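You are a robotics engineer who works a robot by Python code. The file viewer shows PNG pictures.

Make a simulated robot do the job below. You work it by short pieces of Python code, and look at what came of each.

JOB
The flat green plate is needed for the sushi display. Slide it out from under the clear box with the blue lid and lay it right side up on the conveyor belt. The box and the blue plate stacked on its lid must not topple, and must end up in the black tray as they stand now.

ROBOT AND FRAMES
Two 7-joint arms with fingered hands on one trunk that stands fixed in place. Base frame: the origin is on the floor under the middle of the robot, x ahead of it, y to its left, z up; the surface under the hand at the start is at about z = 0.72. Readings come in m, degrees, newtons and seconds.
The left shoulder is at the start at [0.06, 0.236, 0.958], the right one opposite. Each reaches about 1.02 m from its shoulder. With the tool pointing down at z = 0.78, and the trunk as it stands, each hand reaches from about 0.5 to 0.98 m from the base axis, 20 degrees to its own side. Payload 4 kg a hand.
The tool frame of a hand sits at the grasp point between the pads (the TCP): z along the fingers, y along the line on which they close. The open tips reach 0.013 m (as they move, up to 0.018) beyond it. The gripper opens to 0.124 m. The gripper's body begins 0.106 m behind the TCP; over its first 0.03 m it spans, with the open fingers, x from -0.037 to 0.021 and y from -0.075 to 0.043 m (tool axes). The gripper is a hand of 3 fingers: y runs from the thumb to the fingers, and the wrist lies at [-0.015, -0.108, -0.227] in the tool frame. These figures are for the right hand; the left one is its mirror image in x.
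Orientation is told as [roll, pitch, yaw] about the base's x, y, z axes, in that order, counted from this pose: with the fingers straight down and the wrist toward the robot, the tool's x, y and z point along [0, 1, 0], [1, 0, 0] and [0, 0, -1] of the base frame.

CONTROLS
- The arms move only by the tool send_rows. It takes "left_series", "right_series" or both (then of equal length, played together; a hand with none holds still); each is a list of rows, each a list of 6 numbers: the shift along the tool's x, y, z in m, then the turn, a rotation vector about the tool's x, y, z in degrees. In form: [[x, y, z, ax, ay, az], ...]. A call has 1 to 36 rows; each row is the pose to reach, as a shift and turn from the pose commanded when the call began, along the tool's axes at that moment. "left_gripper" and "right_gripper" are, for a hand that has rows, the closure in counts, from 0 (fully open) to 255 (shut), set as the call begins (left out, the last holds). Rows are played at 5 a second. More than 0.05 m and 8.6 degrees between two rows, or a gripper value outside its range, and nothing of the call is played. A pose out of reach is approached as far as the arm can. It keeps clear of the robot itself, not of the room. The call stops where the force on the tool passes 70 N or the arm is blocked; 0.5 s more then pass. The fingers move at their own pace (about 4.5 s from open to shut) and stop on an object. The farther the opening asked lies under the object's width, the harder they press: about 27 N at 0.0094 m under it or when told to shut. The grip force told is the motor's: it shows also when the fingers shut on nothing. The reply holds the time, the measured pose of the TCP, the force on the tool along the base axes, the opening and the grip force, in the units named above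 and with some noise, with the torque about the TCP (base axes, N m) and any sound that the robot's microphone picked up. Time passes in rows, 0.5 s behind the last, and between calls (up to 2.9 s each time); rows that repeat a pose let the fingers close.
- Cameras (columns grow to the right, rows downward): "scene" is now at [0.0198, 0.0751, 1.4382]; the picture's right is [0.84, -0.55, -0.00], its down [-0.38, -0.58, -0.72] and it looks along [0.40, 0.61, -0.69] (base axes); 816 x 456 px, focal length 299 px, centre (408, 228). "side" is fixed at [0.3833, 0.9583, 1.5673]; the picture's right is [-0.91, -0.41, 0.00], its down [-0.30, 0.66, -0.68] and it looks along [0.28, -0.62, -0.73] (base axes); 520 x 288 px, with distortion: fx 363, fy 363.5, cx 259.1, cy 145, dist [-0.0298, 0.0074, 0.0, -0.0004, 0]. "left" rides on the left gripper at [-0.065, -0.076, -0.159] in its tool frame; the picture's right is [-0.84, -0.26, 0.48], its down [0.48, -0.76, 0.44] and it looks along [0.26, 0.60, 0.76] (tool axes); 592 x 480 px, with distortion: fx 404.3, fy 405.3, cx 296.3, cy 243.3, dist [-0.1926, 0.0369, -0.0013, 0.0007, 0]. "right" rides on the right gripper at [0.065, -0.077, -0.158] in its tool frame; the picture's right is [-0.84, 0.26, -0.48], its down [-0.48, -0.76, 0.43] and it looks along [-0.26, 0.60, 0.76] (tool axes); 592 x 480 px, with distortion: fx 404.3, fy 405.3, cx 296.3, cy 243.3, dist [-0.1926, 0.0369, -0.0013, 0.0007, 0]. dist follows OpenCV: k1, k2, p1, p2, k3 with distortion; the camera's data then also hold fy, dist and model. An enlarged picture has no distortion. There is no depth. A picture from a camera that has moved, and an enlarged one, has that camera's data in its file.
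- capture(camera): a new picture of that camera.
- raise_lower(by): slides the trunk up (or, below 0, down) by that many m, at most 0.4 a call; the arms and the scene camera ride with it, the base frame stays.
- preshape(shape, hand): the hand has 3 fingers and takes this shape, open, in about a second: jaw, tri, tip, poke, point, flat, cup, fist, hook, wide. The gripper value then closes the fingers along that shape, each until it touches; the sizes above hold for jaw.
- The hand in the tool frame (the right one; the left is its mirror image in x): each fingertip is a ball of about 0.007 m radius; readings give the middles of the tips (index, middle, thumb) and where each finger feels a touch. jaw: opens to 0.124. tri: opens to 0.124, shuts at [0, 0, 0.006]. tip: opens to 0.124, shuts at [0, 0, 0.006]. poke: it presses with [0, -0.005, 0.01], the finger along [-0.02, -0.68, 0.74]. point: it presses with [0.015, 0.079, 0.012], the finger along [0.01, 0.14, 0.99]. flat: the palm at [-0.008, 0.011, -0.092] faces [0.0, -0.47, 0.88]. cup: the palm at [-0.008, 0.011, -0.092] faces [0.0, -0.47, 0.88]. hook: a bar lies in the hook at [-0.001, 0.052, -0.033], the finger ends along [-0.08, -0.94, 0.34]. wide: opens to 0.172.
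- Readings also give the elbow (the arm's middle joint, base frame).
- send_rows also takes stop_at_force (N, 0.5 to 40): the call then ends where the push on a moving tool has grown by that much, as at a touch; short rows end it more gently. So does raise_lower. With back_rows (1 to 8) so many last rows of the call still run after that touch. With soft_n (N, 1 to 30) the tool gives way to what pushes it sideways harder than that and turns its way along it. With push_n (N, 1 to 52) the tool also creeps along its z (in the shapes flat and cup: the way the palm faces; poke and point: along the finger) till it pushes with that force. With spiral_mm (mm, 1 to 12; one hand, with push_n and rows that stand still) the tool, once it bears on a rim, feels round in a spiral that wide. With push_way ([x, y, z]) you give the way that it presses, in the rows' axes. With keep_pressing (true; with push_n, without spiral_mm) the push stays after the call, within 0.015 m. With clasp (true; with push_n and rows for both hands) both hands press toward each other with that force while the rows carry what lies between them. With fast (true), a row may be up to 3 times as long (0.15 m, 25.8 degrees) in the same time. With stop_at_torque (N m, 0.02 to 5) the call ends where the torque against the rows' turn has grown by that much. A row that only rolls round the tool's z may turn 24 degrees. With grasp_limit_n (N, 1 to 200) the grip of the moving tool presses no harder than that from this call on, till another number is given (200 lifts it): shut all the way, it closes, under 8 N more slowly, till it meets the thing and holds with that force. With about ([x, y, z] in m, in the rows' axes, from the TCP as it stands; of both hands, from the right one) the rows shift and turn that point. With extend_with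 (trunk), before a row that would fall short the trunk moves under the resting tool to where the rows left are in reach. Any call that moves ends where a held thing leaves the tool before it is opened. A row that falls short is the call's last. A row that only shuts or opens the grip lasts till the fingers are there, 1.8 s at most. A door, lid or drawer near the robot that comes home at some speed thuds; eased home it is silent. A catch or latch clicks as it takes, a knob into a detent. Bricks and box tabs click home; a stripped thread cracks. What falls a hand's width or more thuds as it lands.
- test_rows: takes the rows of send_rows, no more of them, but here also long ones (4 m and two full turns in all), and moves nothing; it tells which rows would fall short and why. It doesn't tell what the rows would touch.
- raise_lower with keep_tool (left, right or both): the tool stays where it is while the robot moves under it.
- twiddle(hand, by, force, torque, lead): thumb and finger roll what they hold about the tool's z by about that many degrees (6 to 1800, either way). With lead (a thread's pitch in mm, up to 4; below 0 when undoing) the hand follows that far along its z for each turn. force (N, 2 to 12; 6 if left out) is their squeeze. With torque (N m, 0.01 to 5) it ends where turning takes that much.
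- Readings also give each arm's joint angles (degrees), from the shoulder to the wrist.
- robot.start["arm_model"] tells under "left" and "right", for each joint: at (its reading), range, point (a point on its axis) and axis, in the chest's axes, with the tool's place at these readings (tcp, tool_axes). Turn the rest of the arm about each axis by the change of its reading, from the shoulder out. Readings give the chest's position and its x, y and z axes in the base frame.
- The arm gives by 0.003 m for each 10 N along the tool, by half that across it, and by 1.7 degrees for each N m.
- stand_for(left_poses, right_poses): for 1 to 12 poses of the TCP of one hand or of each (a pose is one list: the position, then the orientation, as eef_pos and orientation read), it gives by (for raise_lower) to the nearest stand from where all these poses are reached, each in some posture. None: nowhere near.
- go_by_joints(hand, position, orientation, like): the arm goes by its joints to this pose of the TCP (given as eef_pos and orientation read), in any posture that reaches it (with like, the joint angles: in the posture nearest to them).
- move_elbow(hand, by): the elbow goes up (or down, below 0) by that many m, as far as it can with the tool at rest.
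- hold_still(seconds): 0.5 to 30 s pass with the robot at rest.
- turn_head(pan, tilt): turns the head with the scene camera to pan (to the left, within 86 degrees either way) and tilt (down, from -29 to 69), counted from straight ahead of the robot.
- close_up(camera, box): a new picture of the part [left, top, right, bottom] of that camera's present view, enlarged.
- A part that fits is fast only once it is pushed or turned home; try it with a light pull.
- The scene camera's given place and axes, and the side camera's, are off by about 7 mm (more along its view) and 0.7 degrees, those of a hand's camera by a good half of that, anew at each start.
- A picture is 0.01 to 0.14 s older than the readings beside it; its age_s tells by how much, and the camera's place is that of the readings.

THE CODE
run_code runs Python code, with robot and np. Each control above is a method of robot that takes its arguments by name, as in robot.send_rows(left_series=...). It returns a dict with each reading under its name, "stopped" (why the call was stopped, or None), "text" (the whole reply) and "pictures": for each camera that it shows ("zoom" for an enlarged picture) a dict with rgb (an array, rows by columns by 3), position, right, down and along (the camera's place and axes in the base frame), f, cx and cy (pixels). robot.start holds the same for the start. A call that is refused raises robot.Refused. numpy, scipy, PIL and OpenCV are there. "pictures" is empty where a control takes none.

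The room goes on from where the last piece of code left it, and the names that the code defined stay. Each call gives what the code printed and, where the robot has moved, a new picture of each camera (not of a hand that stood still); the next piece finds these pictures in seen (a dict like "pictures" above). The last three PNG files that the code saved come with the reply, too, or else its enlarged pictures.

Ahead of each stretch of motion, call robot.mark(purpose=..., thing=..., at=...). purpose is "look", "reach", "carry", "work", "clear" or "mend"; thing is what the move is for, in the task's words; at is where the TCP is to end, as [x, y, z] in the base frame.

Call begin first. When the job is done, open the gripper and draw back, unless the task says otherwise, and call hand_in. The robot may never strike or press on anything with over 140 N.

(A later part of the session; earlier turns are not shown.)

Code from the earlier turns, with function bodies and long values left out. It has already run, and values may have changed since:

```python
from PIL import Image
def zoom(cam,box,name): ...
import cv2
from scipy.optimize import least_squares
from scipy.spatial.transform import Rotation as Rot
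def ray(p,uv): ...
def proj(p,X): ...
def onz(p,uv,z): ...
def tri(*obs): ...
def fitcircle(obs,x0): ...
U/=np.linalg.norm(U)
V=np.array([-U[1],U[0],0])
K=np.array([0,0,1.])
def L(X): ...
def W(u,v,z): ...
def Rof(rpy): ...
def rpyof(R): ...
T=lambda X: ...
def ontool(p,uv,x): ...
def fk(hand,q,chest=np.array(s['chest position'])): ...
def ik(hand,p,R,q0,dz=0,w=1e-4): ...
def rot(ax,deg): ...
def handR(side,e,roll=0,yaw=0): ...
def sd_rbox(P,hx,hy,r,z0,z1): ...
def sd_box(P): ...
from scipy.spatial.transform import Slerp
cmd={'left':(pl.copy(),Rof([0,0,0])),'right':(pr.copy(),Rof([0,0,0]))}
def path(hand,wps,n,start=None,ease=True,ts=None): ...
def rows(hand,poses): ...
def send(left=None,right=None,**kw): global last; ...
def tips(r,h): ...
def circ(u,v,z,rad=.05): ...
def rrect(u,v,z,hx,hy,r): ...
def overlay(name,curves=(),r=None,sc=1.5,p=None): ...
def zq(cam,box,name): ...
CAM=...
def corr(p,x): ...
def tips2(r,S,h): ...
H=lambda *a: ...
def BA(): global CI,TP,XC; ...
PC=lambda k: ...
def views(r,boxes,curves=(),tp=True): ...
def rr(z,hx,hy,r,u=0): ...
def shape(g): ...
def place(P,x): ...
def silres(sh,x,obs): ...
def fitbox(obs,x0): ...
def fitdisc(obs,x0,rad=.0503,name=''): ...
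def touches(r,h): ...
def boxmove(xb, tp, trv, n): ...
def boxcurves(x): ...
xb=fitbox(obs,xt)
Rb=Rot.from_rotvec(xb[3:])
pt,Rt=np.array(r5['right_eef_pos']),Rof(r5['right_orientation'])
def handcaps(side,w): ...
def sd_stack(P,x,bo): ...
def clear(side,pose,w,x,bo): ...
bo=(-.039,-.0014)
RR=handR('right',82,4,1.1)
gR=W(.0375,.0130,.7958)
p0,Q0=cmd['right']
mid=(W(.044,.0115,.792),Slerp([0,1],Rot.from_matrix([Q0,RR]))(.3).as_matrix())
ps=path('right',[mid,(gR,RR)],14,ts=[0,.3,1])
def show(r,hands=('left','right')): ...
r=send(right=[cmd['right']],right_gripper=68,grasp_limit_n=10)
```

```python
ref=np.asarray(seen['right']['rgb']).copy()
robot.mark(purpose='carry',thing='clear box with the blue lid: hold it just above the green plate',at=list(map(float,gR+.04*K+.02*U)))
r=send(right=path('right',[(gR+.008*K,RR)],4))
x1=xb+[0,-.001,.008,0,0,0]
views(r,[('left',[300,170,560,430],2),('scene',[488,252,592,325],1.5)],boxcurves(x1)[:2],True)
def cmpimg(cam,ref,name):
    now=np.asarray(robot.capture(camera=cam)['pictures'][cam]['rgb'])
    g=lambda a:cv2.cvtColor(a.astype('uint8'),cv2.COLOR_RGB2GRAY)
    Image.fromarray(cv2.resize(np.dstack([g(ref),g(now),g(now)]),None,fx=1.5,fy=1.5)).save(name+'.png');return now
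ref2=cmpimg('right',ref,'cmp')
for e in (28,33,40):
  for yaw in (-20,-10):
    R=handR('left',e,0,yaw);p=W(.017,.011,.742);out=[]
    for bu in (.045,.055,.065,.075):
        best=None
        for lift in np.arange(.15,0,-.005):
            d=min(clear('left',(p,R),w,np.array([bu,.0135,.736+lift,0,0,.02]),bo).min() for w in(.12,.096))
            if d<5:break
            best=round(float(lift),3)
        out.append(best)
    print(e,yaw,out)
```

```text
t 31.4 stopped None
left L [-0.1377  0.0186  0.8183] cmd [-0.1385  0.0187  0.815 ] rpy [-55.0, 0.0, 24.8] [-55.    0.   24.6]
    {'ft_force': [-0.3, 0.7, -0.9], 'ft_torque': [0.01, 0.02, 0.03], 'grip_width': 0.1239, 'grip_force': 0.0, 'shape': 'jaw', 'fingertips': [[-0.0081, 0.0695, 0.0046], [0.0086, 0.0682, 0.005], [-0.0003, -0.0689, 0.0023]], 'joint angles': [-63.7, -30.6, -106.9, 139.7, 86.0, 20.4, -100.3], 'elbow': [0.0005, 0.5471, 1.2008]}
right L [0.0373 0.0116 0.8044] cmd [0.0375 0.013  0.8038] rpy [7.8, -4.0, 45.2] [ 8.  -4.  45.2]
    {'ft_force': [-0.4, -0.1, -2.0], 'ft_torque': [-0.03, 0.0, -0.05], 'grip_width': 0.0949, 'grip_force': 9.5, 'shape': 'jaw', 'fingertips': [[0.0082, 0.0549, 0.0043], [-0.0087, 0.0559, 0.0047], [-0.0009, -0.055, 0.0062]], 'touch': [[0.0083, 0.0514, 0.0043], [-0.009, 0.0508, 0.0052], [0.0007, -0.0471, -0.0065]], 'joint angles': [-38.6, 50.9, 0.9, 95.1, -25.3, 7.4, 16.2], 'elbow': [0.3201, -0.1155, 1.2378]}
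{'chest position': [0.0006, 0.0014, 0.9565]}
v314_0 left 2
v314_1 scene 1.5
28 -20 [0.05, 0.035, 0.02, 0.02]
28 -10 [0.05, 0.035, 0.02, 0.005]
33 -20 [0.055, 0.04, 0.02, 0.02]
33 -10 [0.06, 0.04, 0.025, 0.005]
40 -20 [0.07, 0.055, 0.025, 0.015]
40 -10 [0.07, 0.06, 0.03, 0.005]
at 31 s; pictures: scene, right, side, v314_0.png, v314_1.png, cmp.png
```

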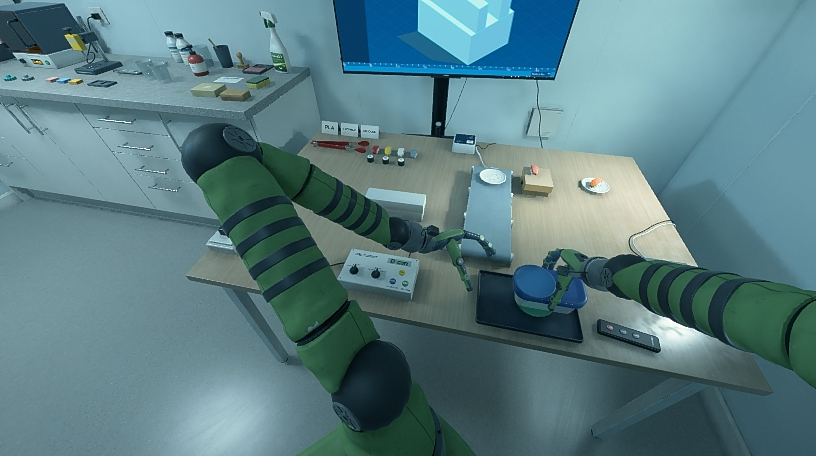

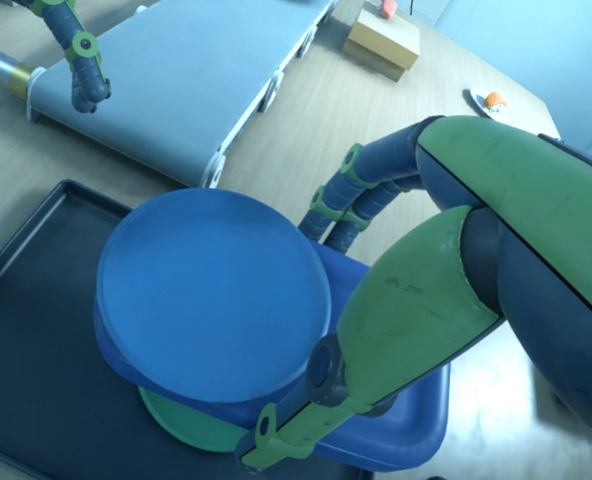

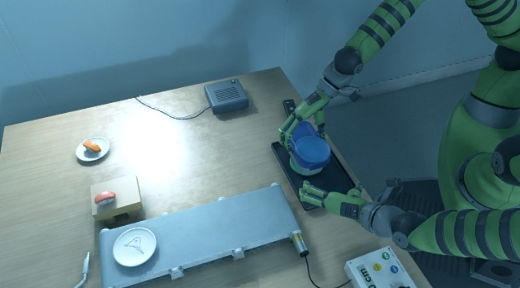

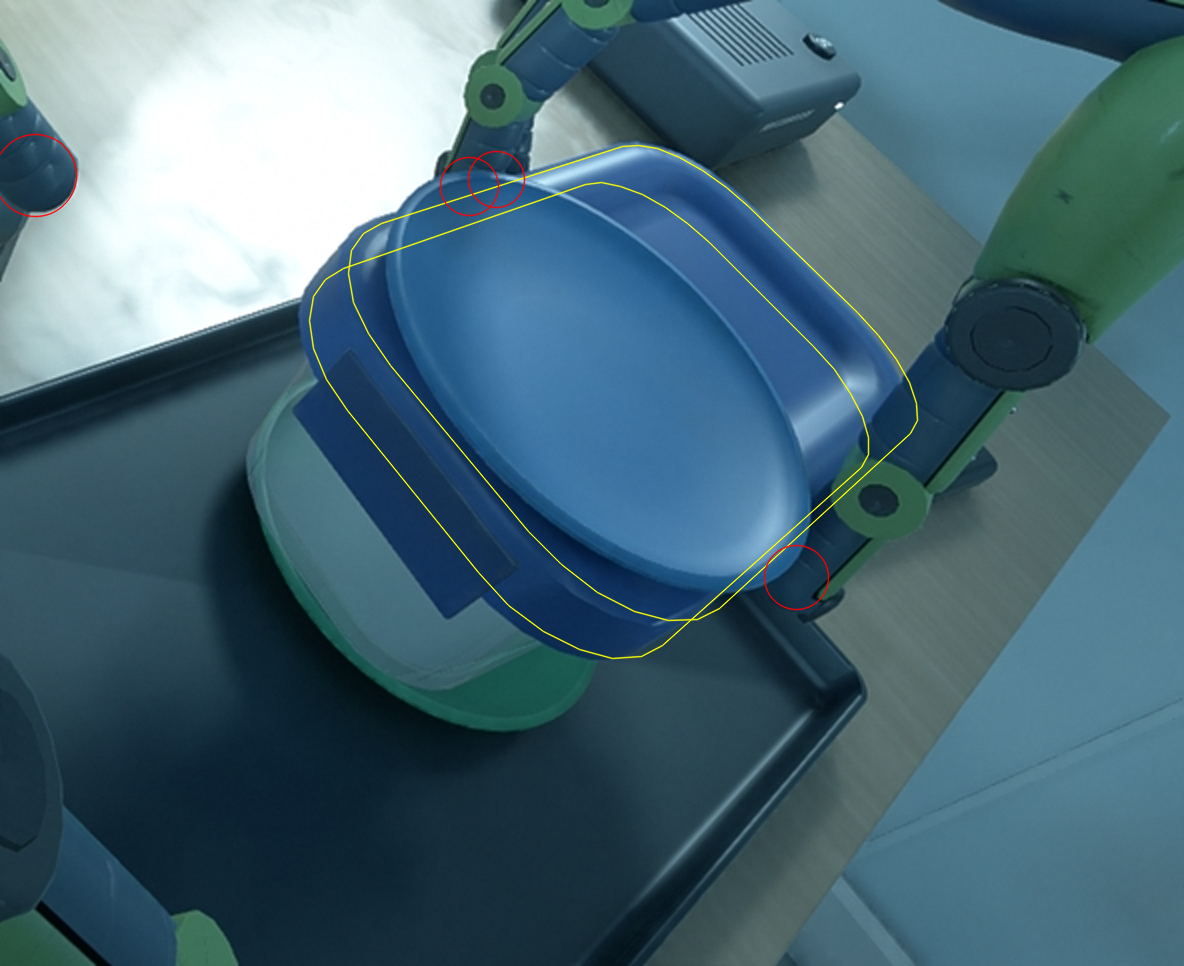

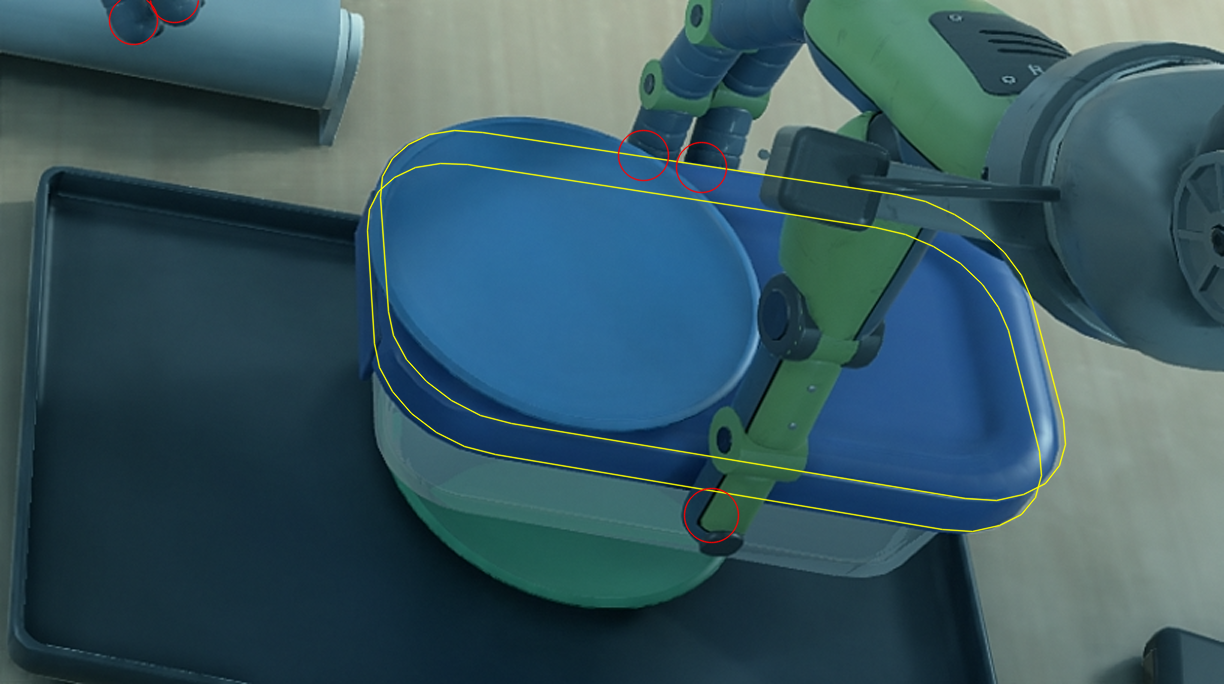

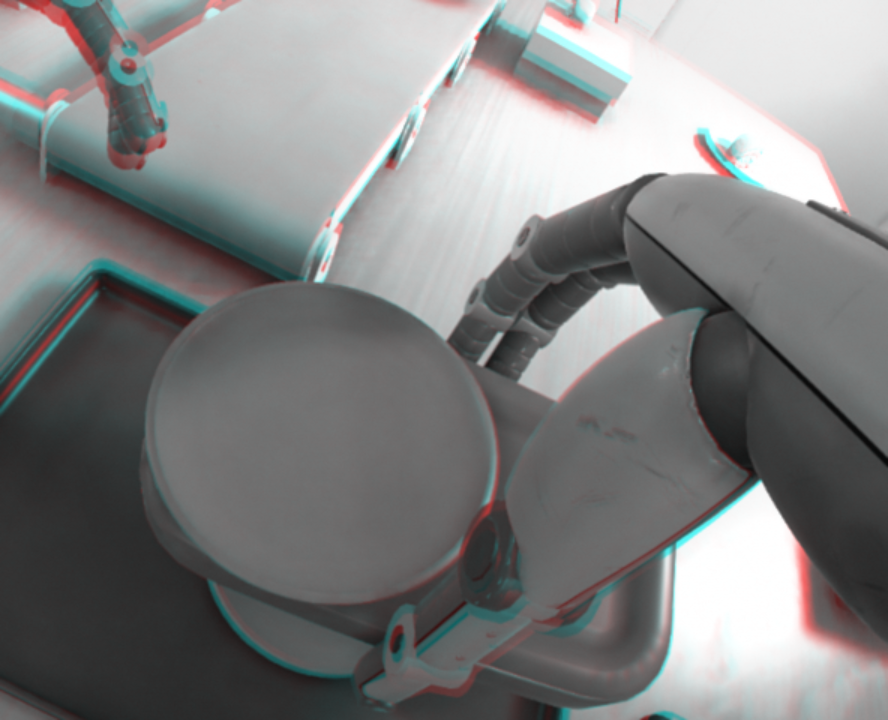

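```python
def sd_tray(P):
    q=np.c_[np.abs(P[:,0])-.128+.006,np.abs(P[:,1])-.083+.006]
    d2=np.abs(np.linalg.norm(np.maximum(q,0),axis=1)+np.minimum(q.max(1),0)-.006)
    return np.hypot(d2,np.maximum(P[:,2]-.7335,0))-.002
def sd_conv(P): return sd_rbox(P-[-.125,.365,0],.095,.243,.001,.72,.766)
def platepose(c,e,yaw,zm=.7338,zt=.7325):
    mi=np.array([.0088,.055,.0048]);th=np.array([0,-.055,.005])
    if e>65: mi=np.array([.0004,.055,.0048])
    R=handR('left',e,0,yaw);ax=np.cross(R[:,1],K)
    a=least_squares(lambda a:[(rot(ax,a[0])@R@(mi-th))[2]-(zm-zt)],[0]).x[0];R=rot(ax,a)@R
    return W(c[0],c[1],(zm+zt)/2)-R@(mi+th)/2,R
def clr2(pose,w):
    pts,rs=handcaps('left',w);P=L(pose[0]+pts@pose[1].T)
    return np.round(1000*np.array([(sd_tray(P)-rs).min(),(sd_conv(P)-rs).min(),(P[:,2]-rs).min()-.7225]),1)
for e in (33,42,50):
  for yaw in (-20,-30,-40,-50):
    ps=platepose((.020,.0113),e,yaw);out=[]
    for bu,bv in ((.055,.0135),(.055,-.005),(.068,.0135),(.068,-.005)):
        best=None
        for lift in np.arange(.15,0,-.005):
            d=min(clear('left',ps,w,np.array([bu,bv,.736+lift,0,0,.02]),bo).min() for w in(.112,.096))
            if d<6:break
            best=round(float(lift),3)
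        out.append(best)
    print(e,yaw,out,clr2(ps,.112),clr2(ps,.096))
overlay('v314_1',[rrect(0,0,.7355,.128,.083,.006),circ(.02,.0113,.735)],None,1.5,p=PC('v314_1'))
zq('right',[0,100,460,480],'k1');CAM['k1']='right';overlay('k1',[rrect(0,0,.7355,.128,.083,.006),circ(.02,.0113,.735)],None,2,p=PC('k1'))
overlay('v314_0',[rrect(0,0,.7355,.128,.083,.006),circ(.02,.0113,.735)],None,2,p=PC('v314_0'))
```

```text
33 -20 [0.035, 0.035, 0.02, 0.025] [-2.1 25.3  2.1] [ 0.2 28.5  1.1]
33 -30 [0.035, 0.035, 0.025, 0.015] [-0.2 25.6  2.1] [ 0.6 27.   1.1]
33 -40 [0.03, 0.03, 0.03, 0.01] [ 2.3 23.9  2.1] [ 2.6 23.9  1.1]
33 -50 [0.04, 0.03, 0.04, 0.025] [ 4.7 14.6  2.1] [ 6.5 14.6  1.1]
42 -20 [0.06, 0.06, 0.02, 0.035] [-1.5 31.4  2.2] [ 1.7 33.9  0.8]
42 -30 [0.055, 0.055, 0.025, 0.025] [ 0.9 35.   2.2] [ 2.8 36.2  0.8]
42 -40 [0.055, 0.055, 0.035, 0.01] [ 4.3 37.3  2.2] [ 4.8 37.5  0.8]
42 -50 [0.06, 0.055, 0.045, 0.02] [ 7.3 33.3  2.2] [ 9.1 33.3  0.8]
50 -20 [0.105, 0.075, 0.055, 0.04] [-1.1 38.1  2.3] [ 2.5 40.3  0.5]
50 -30 [0.105, 0.075, 0.06, 0.035] [ 1.6 44.5  2.3] [ 4.5 45.3  0.5]
50 -40 [0.105, 0.075, 0.06, 0.02] [ 5.5 49.2  2.3] [ 6.5 49.4  0.5]
50 -50 [0.105, 0.07, 0.07, 0.02] [ 9.5 48.   2.3] [10.9 48.   0.5]
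at 31 s; pictures: v314_1.png, k1.png, v314_0.png
```

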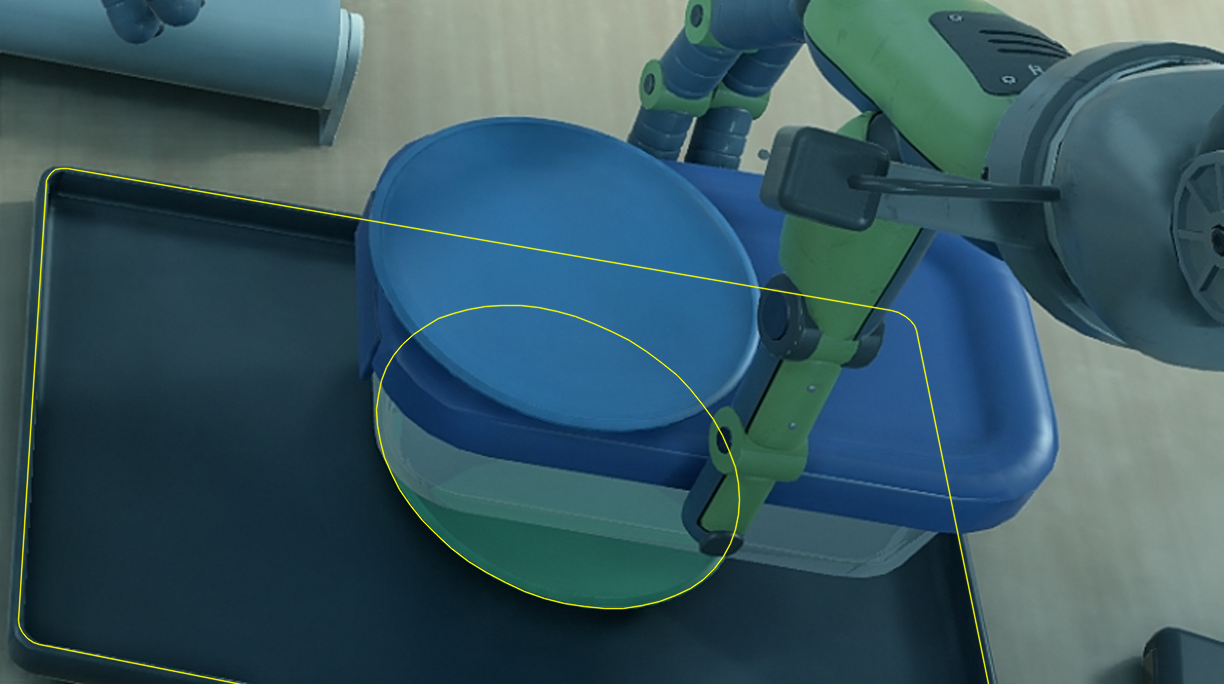

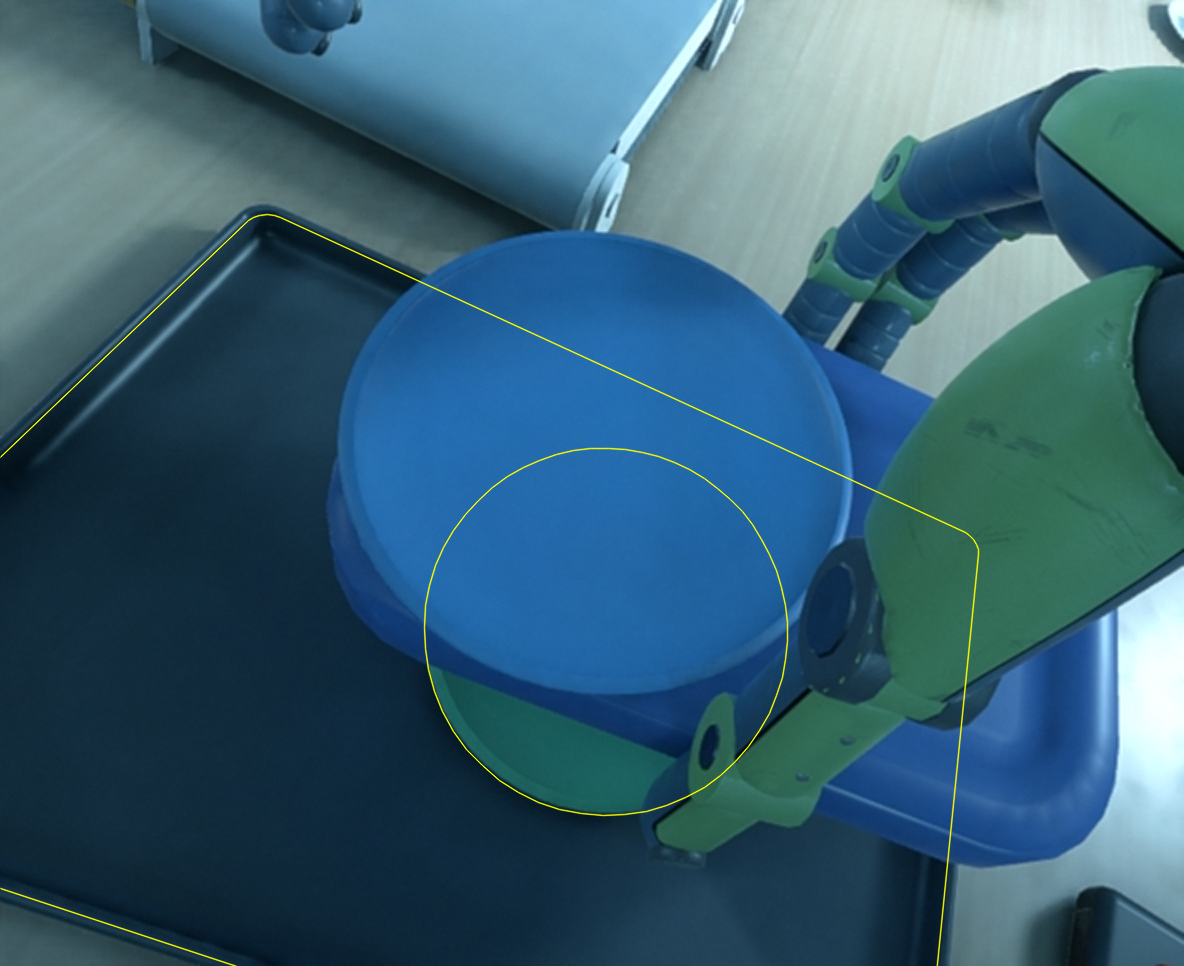

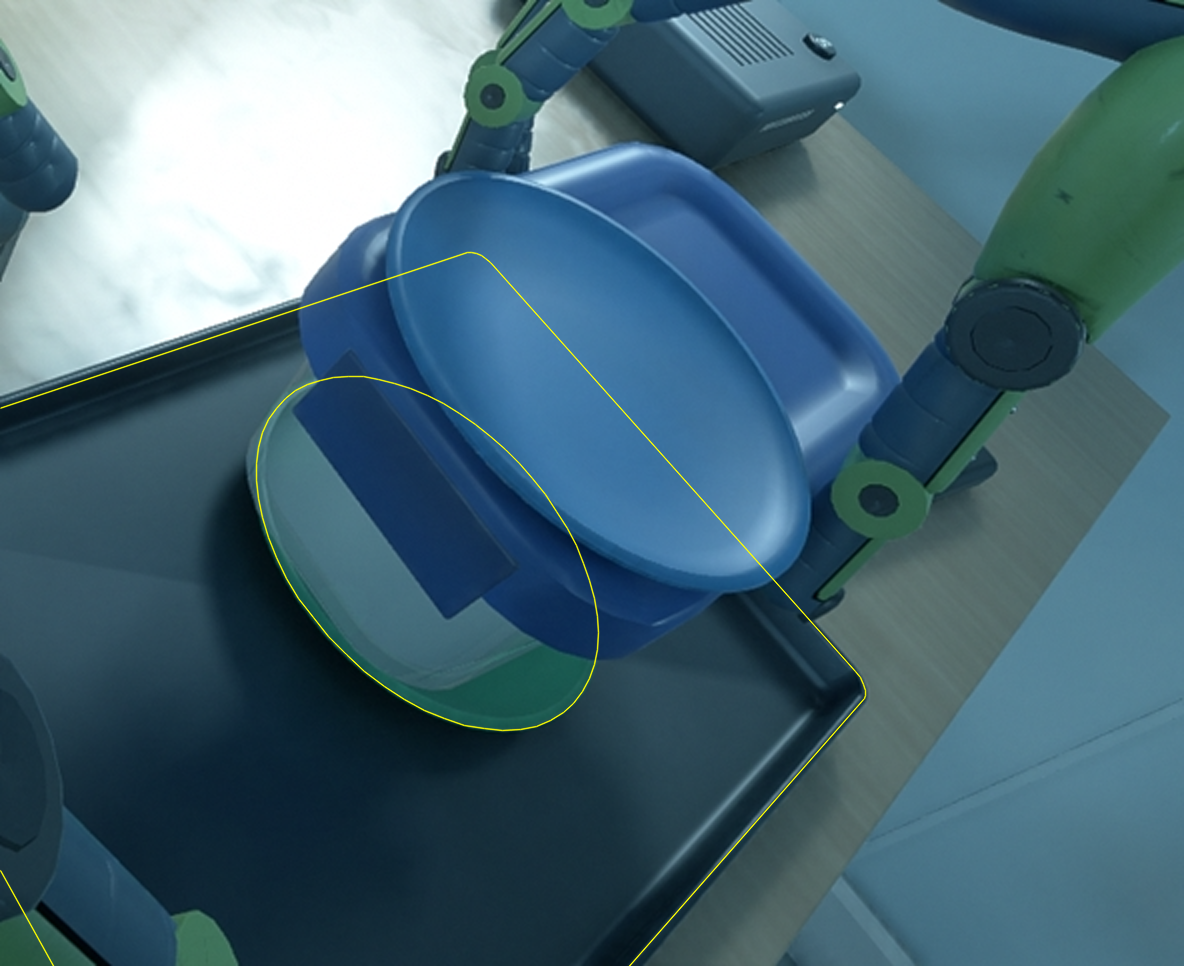

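```python
xh=np.array([.067,-.004,.736+.032,0,0,.02])
upR=gR+.032*K+(.067-.038)*U+(-.004-.0135)*V
gL,RL=platepose((.020,.0113),42,-42)
hd=RL[:,2].copy();hd[2]=0;hd/=np.linalg.norm(hd)
pre2=gL+.014*K-.012*hd-.004*U
n=16
pR=path('right',[(upR,RR)],9);pR=pR+[pR[-1]]*(n-9)
pL=path('left',[(W(-.05,.024,.772),Slerp([0,1],Rot.from_matrix([cmd['left'][1],RL]))(.8).as_matrix()),(pre2,RL)],n)
for a_,b_ in zip(pL+[(gL,RL)],pR+pR[-1:]):
    x=xh.copy();x[:3]+=L(b_[0])-L(upR)
    hp,rs=handcaps('left',.114);hq,rq=handcaps('right',.096)
    dd=(np.linalg.norm((a_[0]+hp@a_[1].T)[:,None]-(b_[0]+hq@b_[1].T)[None],axis=2)-rs[:,None]-rq[None]).min()
    print(L(a_[0]),clear('left',a_,.114,x,bo),clr2(a_,.114),round(dd,3))
print(robot.test_rows(left_series=rows('left',pL+[(gL,RL)]),right_series=rows('right',pR+pR[-1:]))['text'])
ref3=cmpimg('right',ref2,'cmp')
```

```text
[-0.1373  0.0189  0.8143] [106.3 107.6  62.   67.  157.3] [60.8 47.2 73.7] 0.122
[-0.1337  0.0195  0.8121] [105.5 106.8  61.   66.4 155. ] [58.9 45.4 71.8] 0.12
[-0.1279  0.0204  0.8087] [104.1 105.8  59.4  65.6 151.2] [55.7 42.5 68.7] 0.116
[-0.1198  0.0215  0.8042] [101.9 104.7  56.7  64.7 145.6] [51.6 38.8 64.6] 0.111
[-0.1098  0.0225  0.7988] [ 99.5 103.4  53.3  63.9 137.9] [46.8 34.7 59.7] 0.105
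[-0.098   0.0233  0.7929] [ 96.6 101.9  49.9  63.2 128.5] [41.5 30.5 54.4] 0.098
[-0.085   0.0239  0.7868] [ 93.   99.6  46.8  62.5 117.3] [35.9 26.6 48.8] 0.089
[-0.0711  0.0241  0.7807] [ 88.5  93.7  42.5  61.9 104.5] [30.5 23.6 43.2] 0.08
[-0.057   0.0241  0.7748] [79.5 85.6 34.5 60.4 90.3] [25.4 21.8 37.8] 0.069
[-0.0432  0.0238  0.7694] [67.6 74.3 28.9 57.1 76.6] [20.8 22.5 32.8] 0.06
[-0.03    0.0229  0.7647] [56.  64.3 26.7 54.6 64.4] [17.  25.  27.9] 0.053
[-0.018   0.0218  0.7608] [46.1 56.  24.7 50.7 54. ] [14.3 28.9 23.8] 0.047
[-0.008   0.0207  0.7577] [38.3 49.6 23.  47.2 45.7] [12.6 32.2 20.6] 0.042
[-0.0005  0.0197  0.7555] [32.5 44.9 21.8 44.6 39.9] [11.8 34.9 18.3] 0.039
[0.0042 0.0191 0.7541] [28.9 42.  21.1 43.  36.5] [11.3 36.7 16.9] 0.037
[0.0058 0.0189 0.7537] [27.5 41.  20.9 42.4 35.4] [11.2 37.2 16.4] 0.037
[0.0192 0.0114 0.7397] [17.5 38.  22.1 38.8 22.5] [ 4.9 36.4  2.4] 0.035
every row is in reach
left fingertips at the last pose, as now bent (base frame): [[0.615, 0.256, 0.749], [0.615, 0.267, 0.737], [0.477, 0.257, 0.736]]
right fingertips at the last pose, as now bent (base frame): [[0.599, 0.262, 0.828], [0.612, 0.251, 0.826], [0.528, 0.179, 0.818]]
at 31 s; pictures: scene, side, cmp.png
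```

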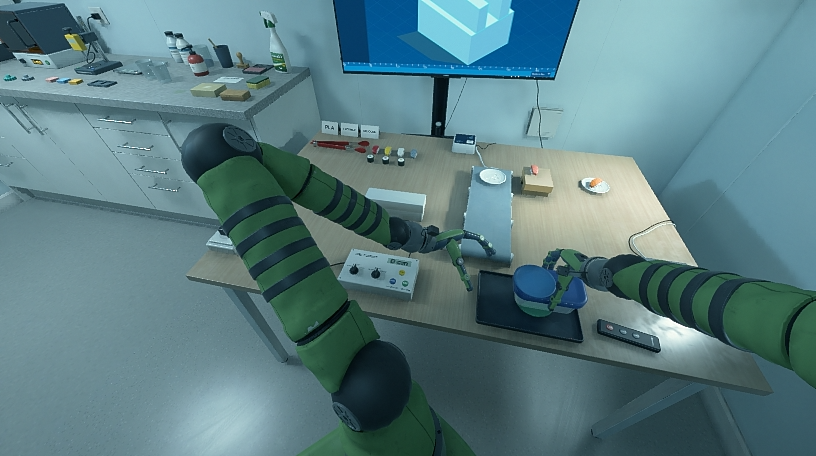

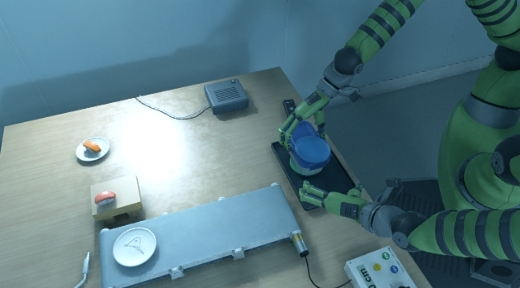

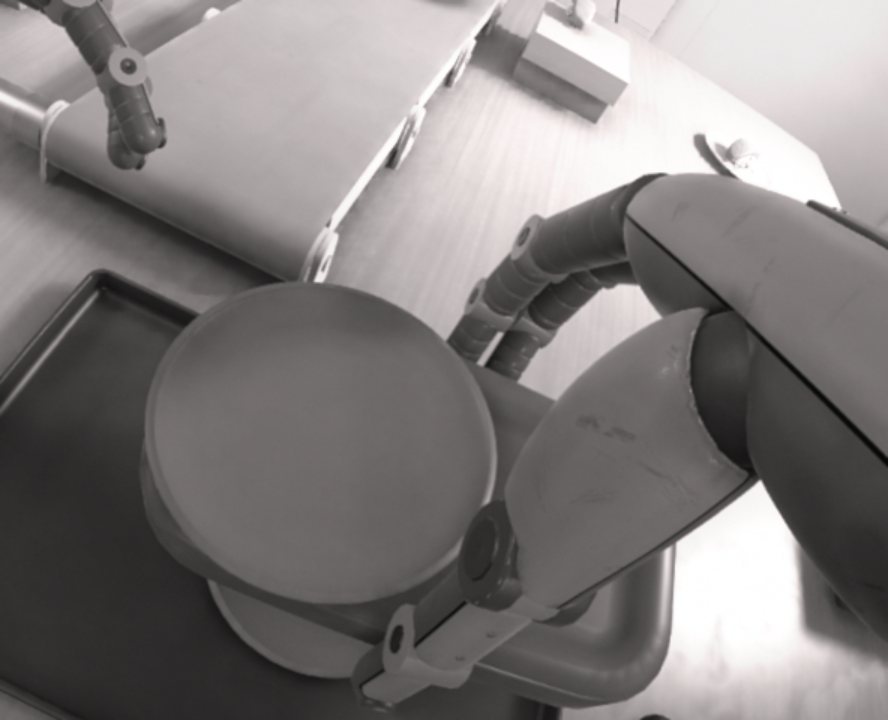

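```python
xh[2]-=.005;upR=upR-.005*K
pR=path('right',[(upR,RR)],9);pR=pR+[pR[-1]]*(n-9)
robot.mark(purpose='reach',thing='green plate, under the raised box',at=list(map(float,gL)))
r=send(left=pL,right=pR,left_gripper=18)
print('left tips',L(tips(r,'left')))
views(r,[('left',[180,130,480,480],2),('scene',[478,252,592,335],1.5)],[circ(.02,.0113,.735)],True)
_=cmpimg('right',ref2,'cmp')
```

```text
t 35.1 stopped None
left L [0.0055 0.0181 0.7567] cmd [0.0058 0.0189 0.7537] rpy [-48.2, -3.9, 3.0] [-48.   -4.    2.6]
    {'ft_force': [0.0, -0.4, 0.0], 'ft_torque': [0.0, 0.01, -0.02], 'grip_width': 0.1146, 'grip_force': 0.1, 'shape': 'jaw', 'fingertips': [[-0.0082, 0.0646, 0.0051], [0.0083, 0.0649, 0.0048], [-0.0001, -0.0643, 0.0035]], 'joint angles': [-100.3, -46.0, -121.8, 126.2, 70.4, 7.3, -98.4], 'elbow': [0.147, 0.5991, 1.1028]}
right L [ 0.0673 -0.0072  0.8242] cmd [ 0.0665 -0.0045  0.8228] rpy [7.8, -4.0, 45.2] [ 8.  -4.  45.2]
    {'ft_force': [-0.1, 0.1, -0.9], 'ft_torque': [-0.02, 0.0, 0.0], 'grip_width': 0.096, 'grip_force': 9.8, 'shape': 'jaw', 'fingertips': [[0.0089, 0.0547, 0.0055], [-0.0087, 0.0559, 0.0047], [-0.0009, -0.055, 0.0062]], 'touch': [[0.0089, 0.0501, 0.0049], [-0.0082, 0.0509, 0.0047], [-0.0011, -0.046, -0.0064]], 'joint angles': [-34.1, 47.0, 3.7, 97.7, -25.9, 8.8, 13.6], 'elbow': [0.321, -0.1455, 1.247]}
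{'chest position': [0.0015, 0.0022, 0.9582]}
left tips [[ 0.0551  0.0599  0.7638]
 [ 0.0475  0.0682  0.7517]
 [-0.035  -0.0315  0.7501]]
v351_0 left 2
v351_1 scene 1.5
at 35 s; pictures: scene, right, left, side, v351_0.png, v351_1.png, cmp.png
```

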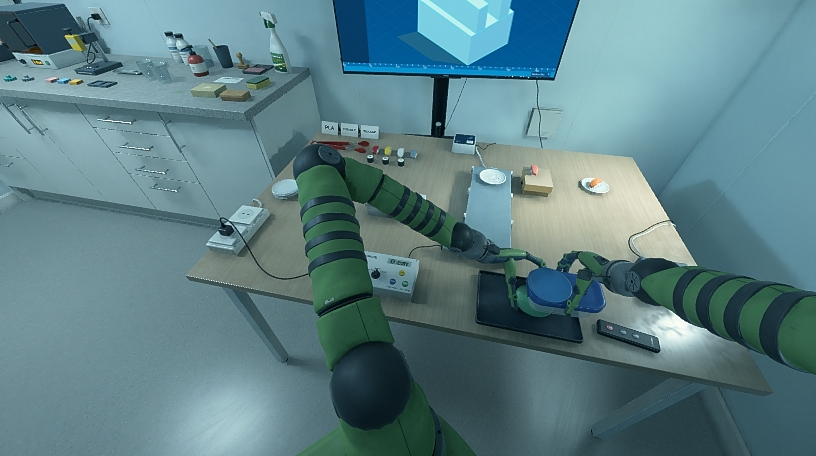

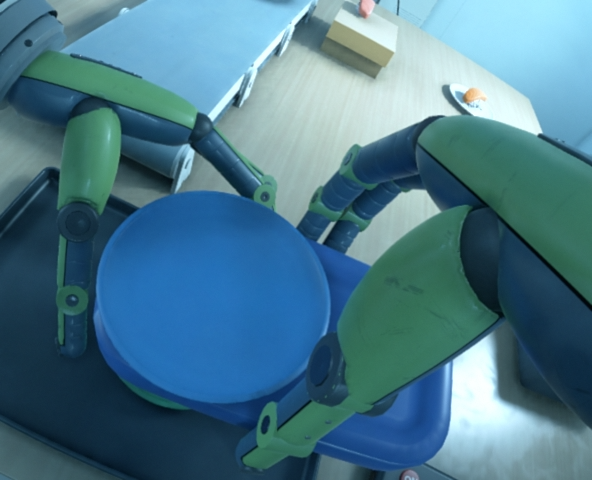

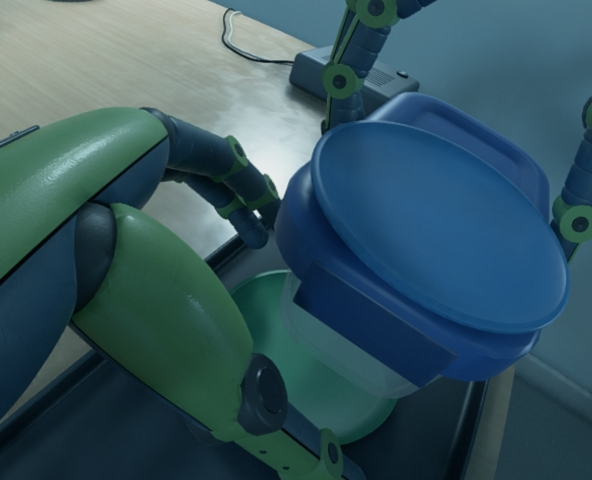

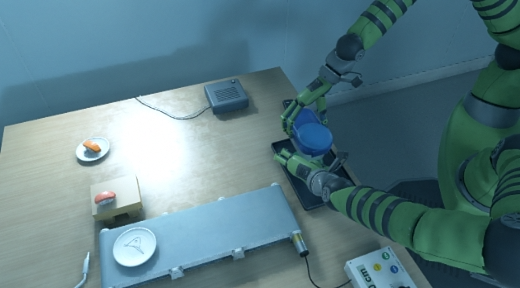

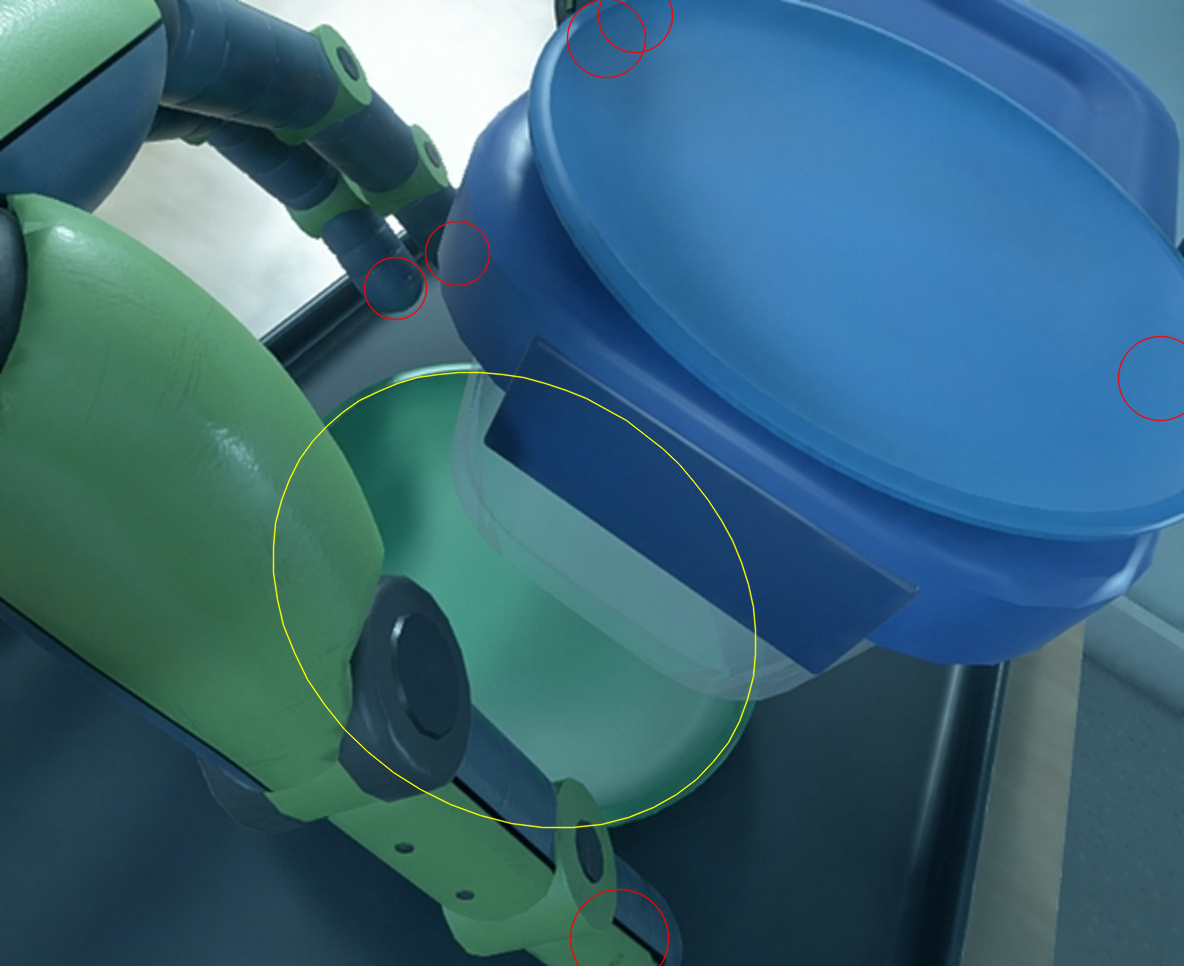

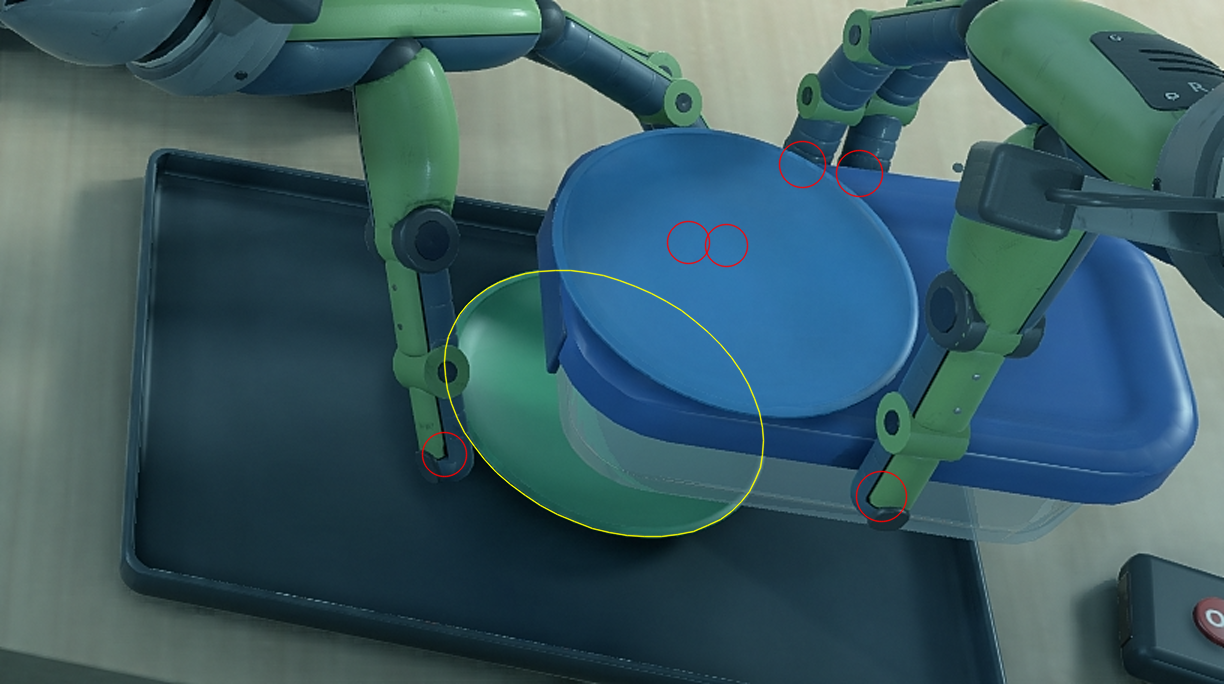

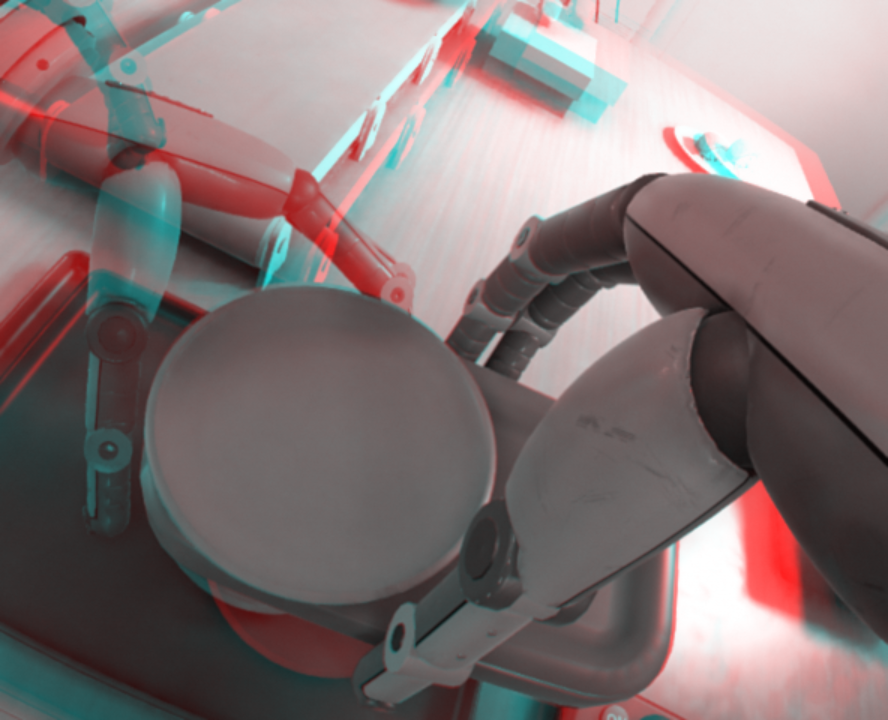

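```python
cmd['left']=(cmd['left'][0]+.003*K-.0005*V,cmd['left'][1])
gL,RL=platepose((.0205,.0118),42,-42,.7342,.7335)
r=send(left=path('left',[(gL+.006*K-.002*hd,RL),(gL,RL)],5),stop_at_force=4)
print('left tips',L(tips(r,'left')))
views(r,[('left',[180,130,480,480],2),('scene',[495,275,560,325],1.5),('side',[262,125,340,190],2)],[circ(.0205,.0118,.735)],True)
```

```text
t 36.6 stopped None
left L [0.0201 0.0126 0.7394] cmd [0.0197 0.012  0.7404] rpy [-47.9, -3.5, 2.8] [-48.   -3.7   2.6]
    {'ft_force': [-0.4, -0.1, 0.0], 'ft_torque': [0.01, 0.03, 0.01], 'grip_width': 0.1146, 'grip_force': 0.0, 'shape': 'jaw', 'fingertips': [[-0.0082, 0.0646, 0.0051], [0.0083, 0.0649, 0.0048], [-0.0001, -0.0643, 0.0035]], 'joint angles': [-99.7, -52.9, -118.3, 125.9, 69.9, 0.2, -101.1], 'elbow': [0.1492, 0.6119, 1.0637]}
right L [ 0.0672 -0.0071  0.8241] cmd [ 0.0665 -0.0045  0.8228] rpy [7.8, -4.0, 45.2] [ 8.  -4.  45.2]
    {'ft_force': [0.1, 0.4, -1.8], 'ft_torque': [0.0, 0.03, 0.0], 'grip_width': 0.0961, 'grip_force': 10.6, 'shape': 'jaw', 'fingertips': [[0.0078, 0.0559, 0.006], [-0.0087, 0.0559, 0.0047], [0.0007, -0.0557, 0.0079]], 'touch': [[0.0079, 0.0507, 0.0052], [-0.0089, 0.0515, 0.0053], [0.0001, -0.0458, -0.0065]], 'joint angles': [-34.1, 46.9, 3.7, 97.7, -25.9, 8.8, 13.6], 'elbow': [0.321, -0.1455, 1.247]}
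{'chest position': [0.0015, 0.0023, 0.9582]}
left tips [[ 0.0699  0.0544  0.746 ]
 [ 0.0622  0.0627  0.734 ]
 [-0.0206 -0.0369  0.7332]]
v366_0 left 2
v366_1 scene 1.5
v366_2 side 2
at 37 s; pictures: scene, left, side, v366_0.png, v366_1.png, v366_2.png
```

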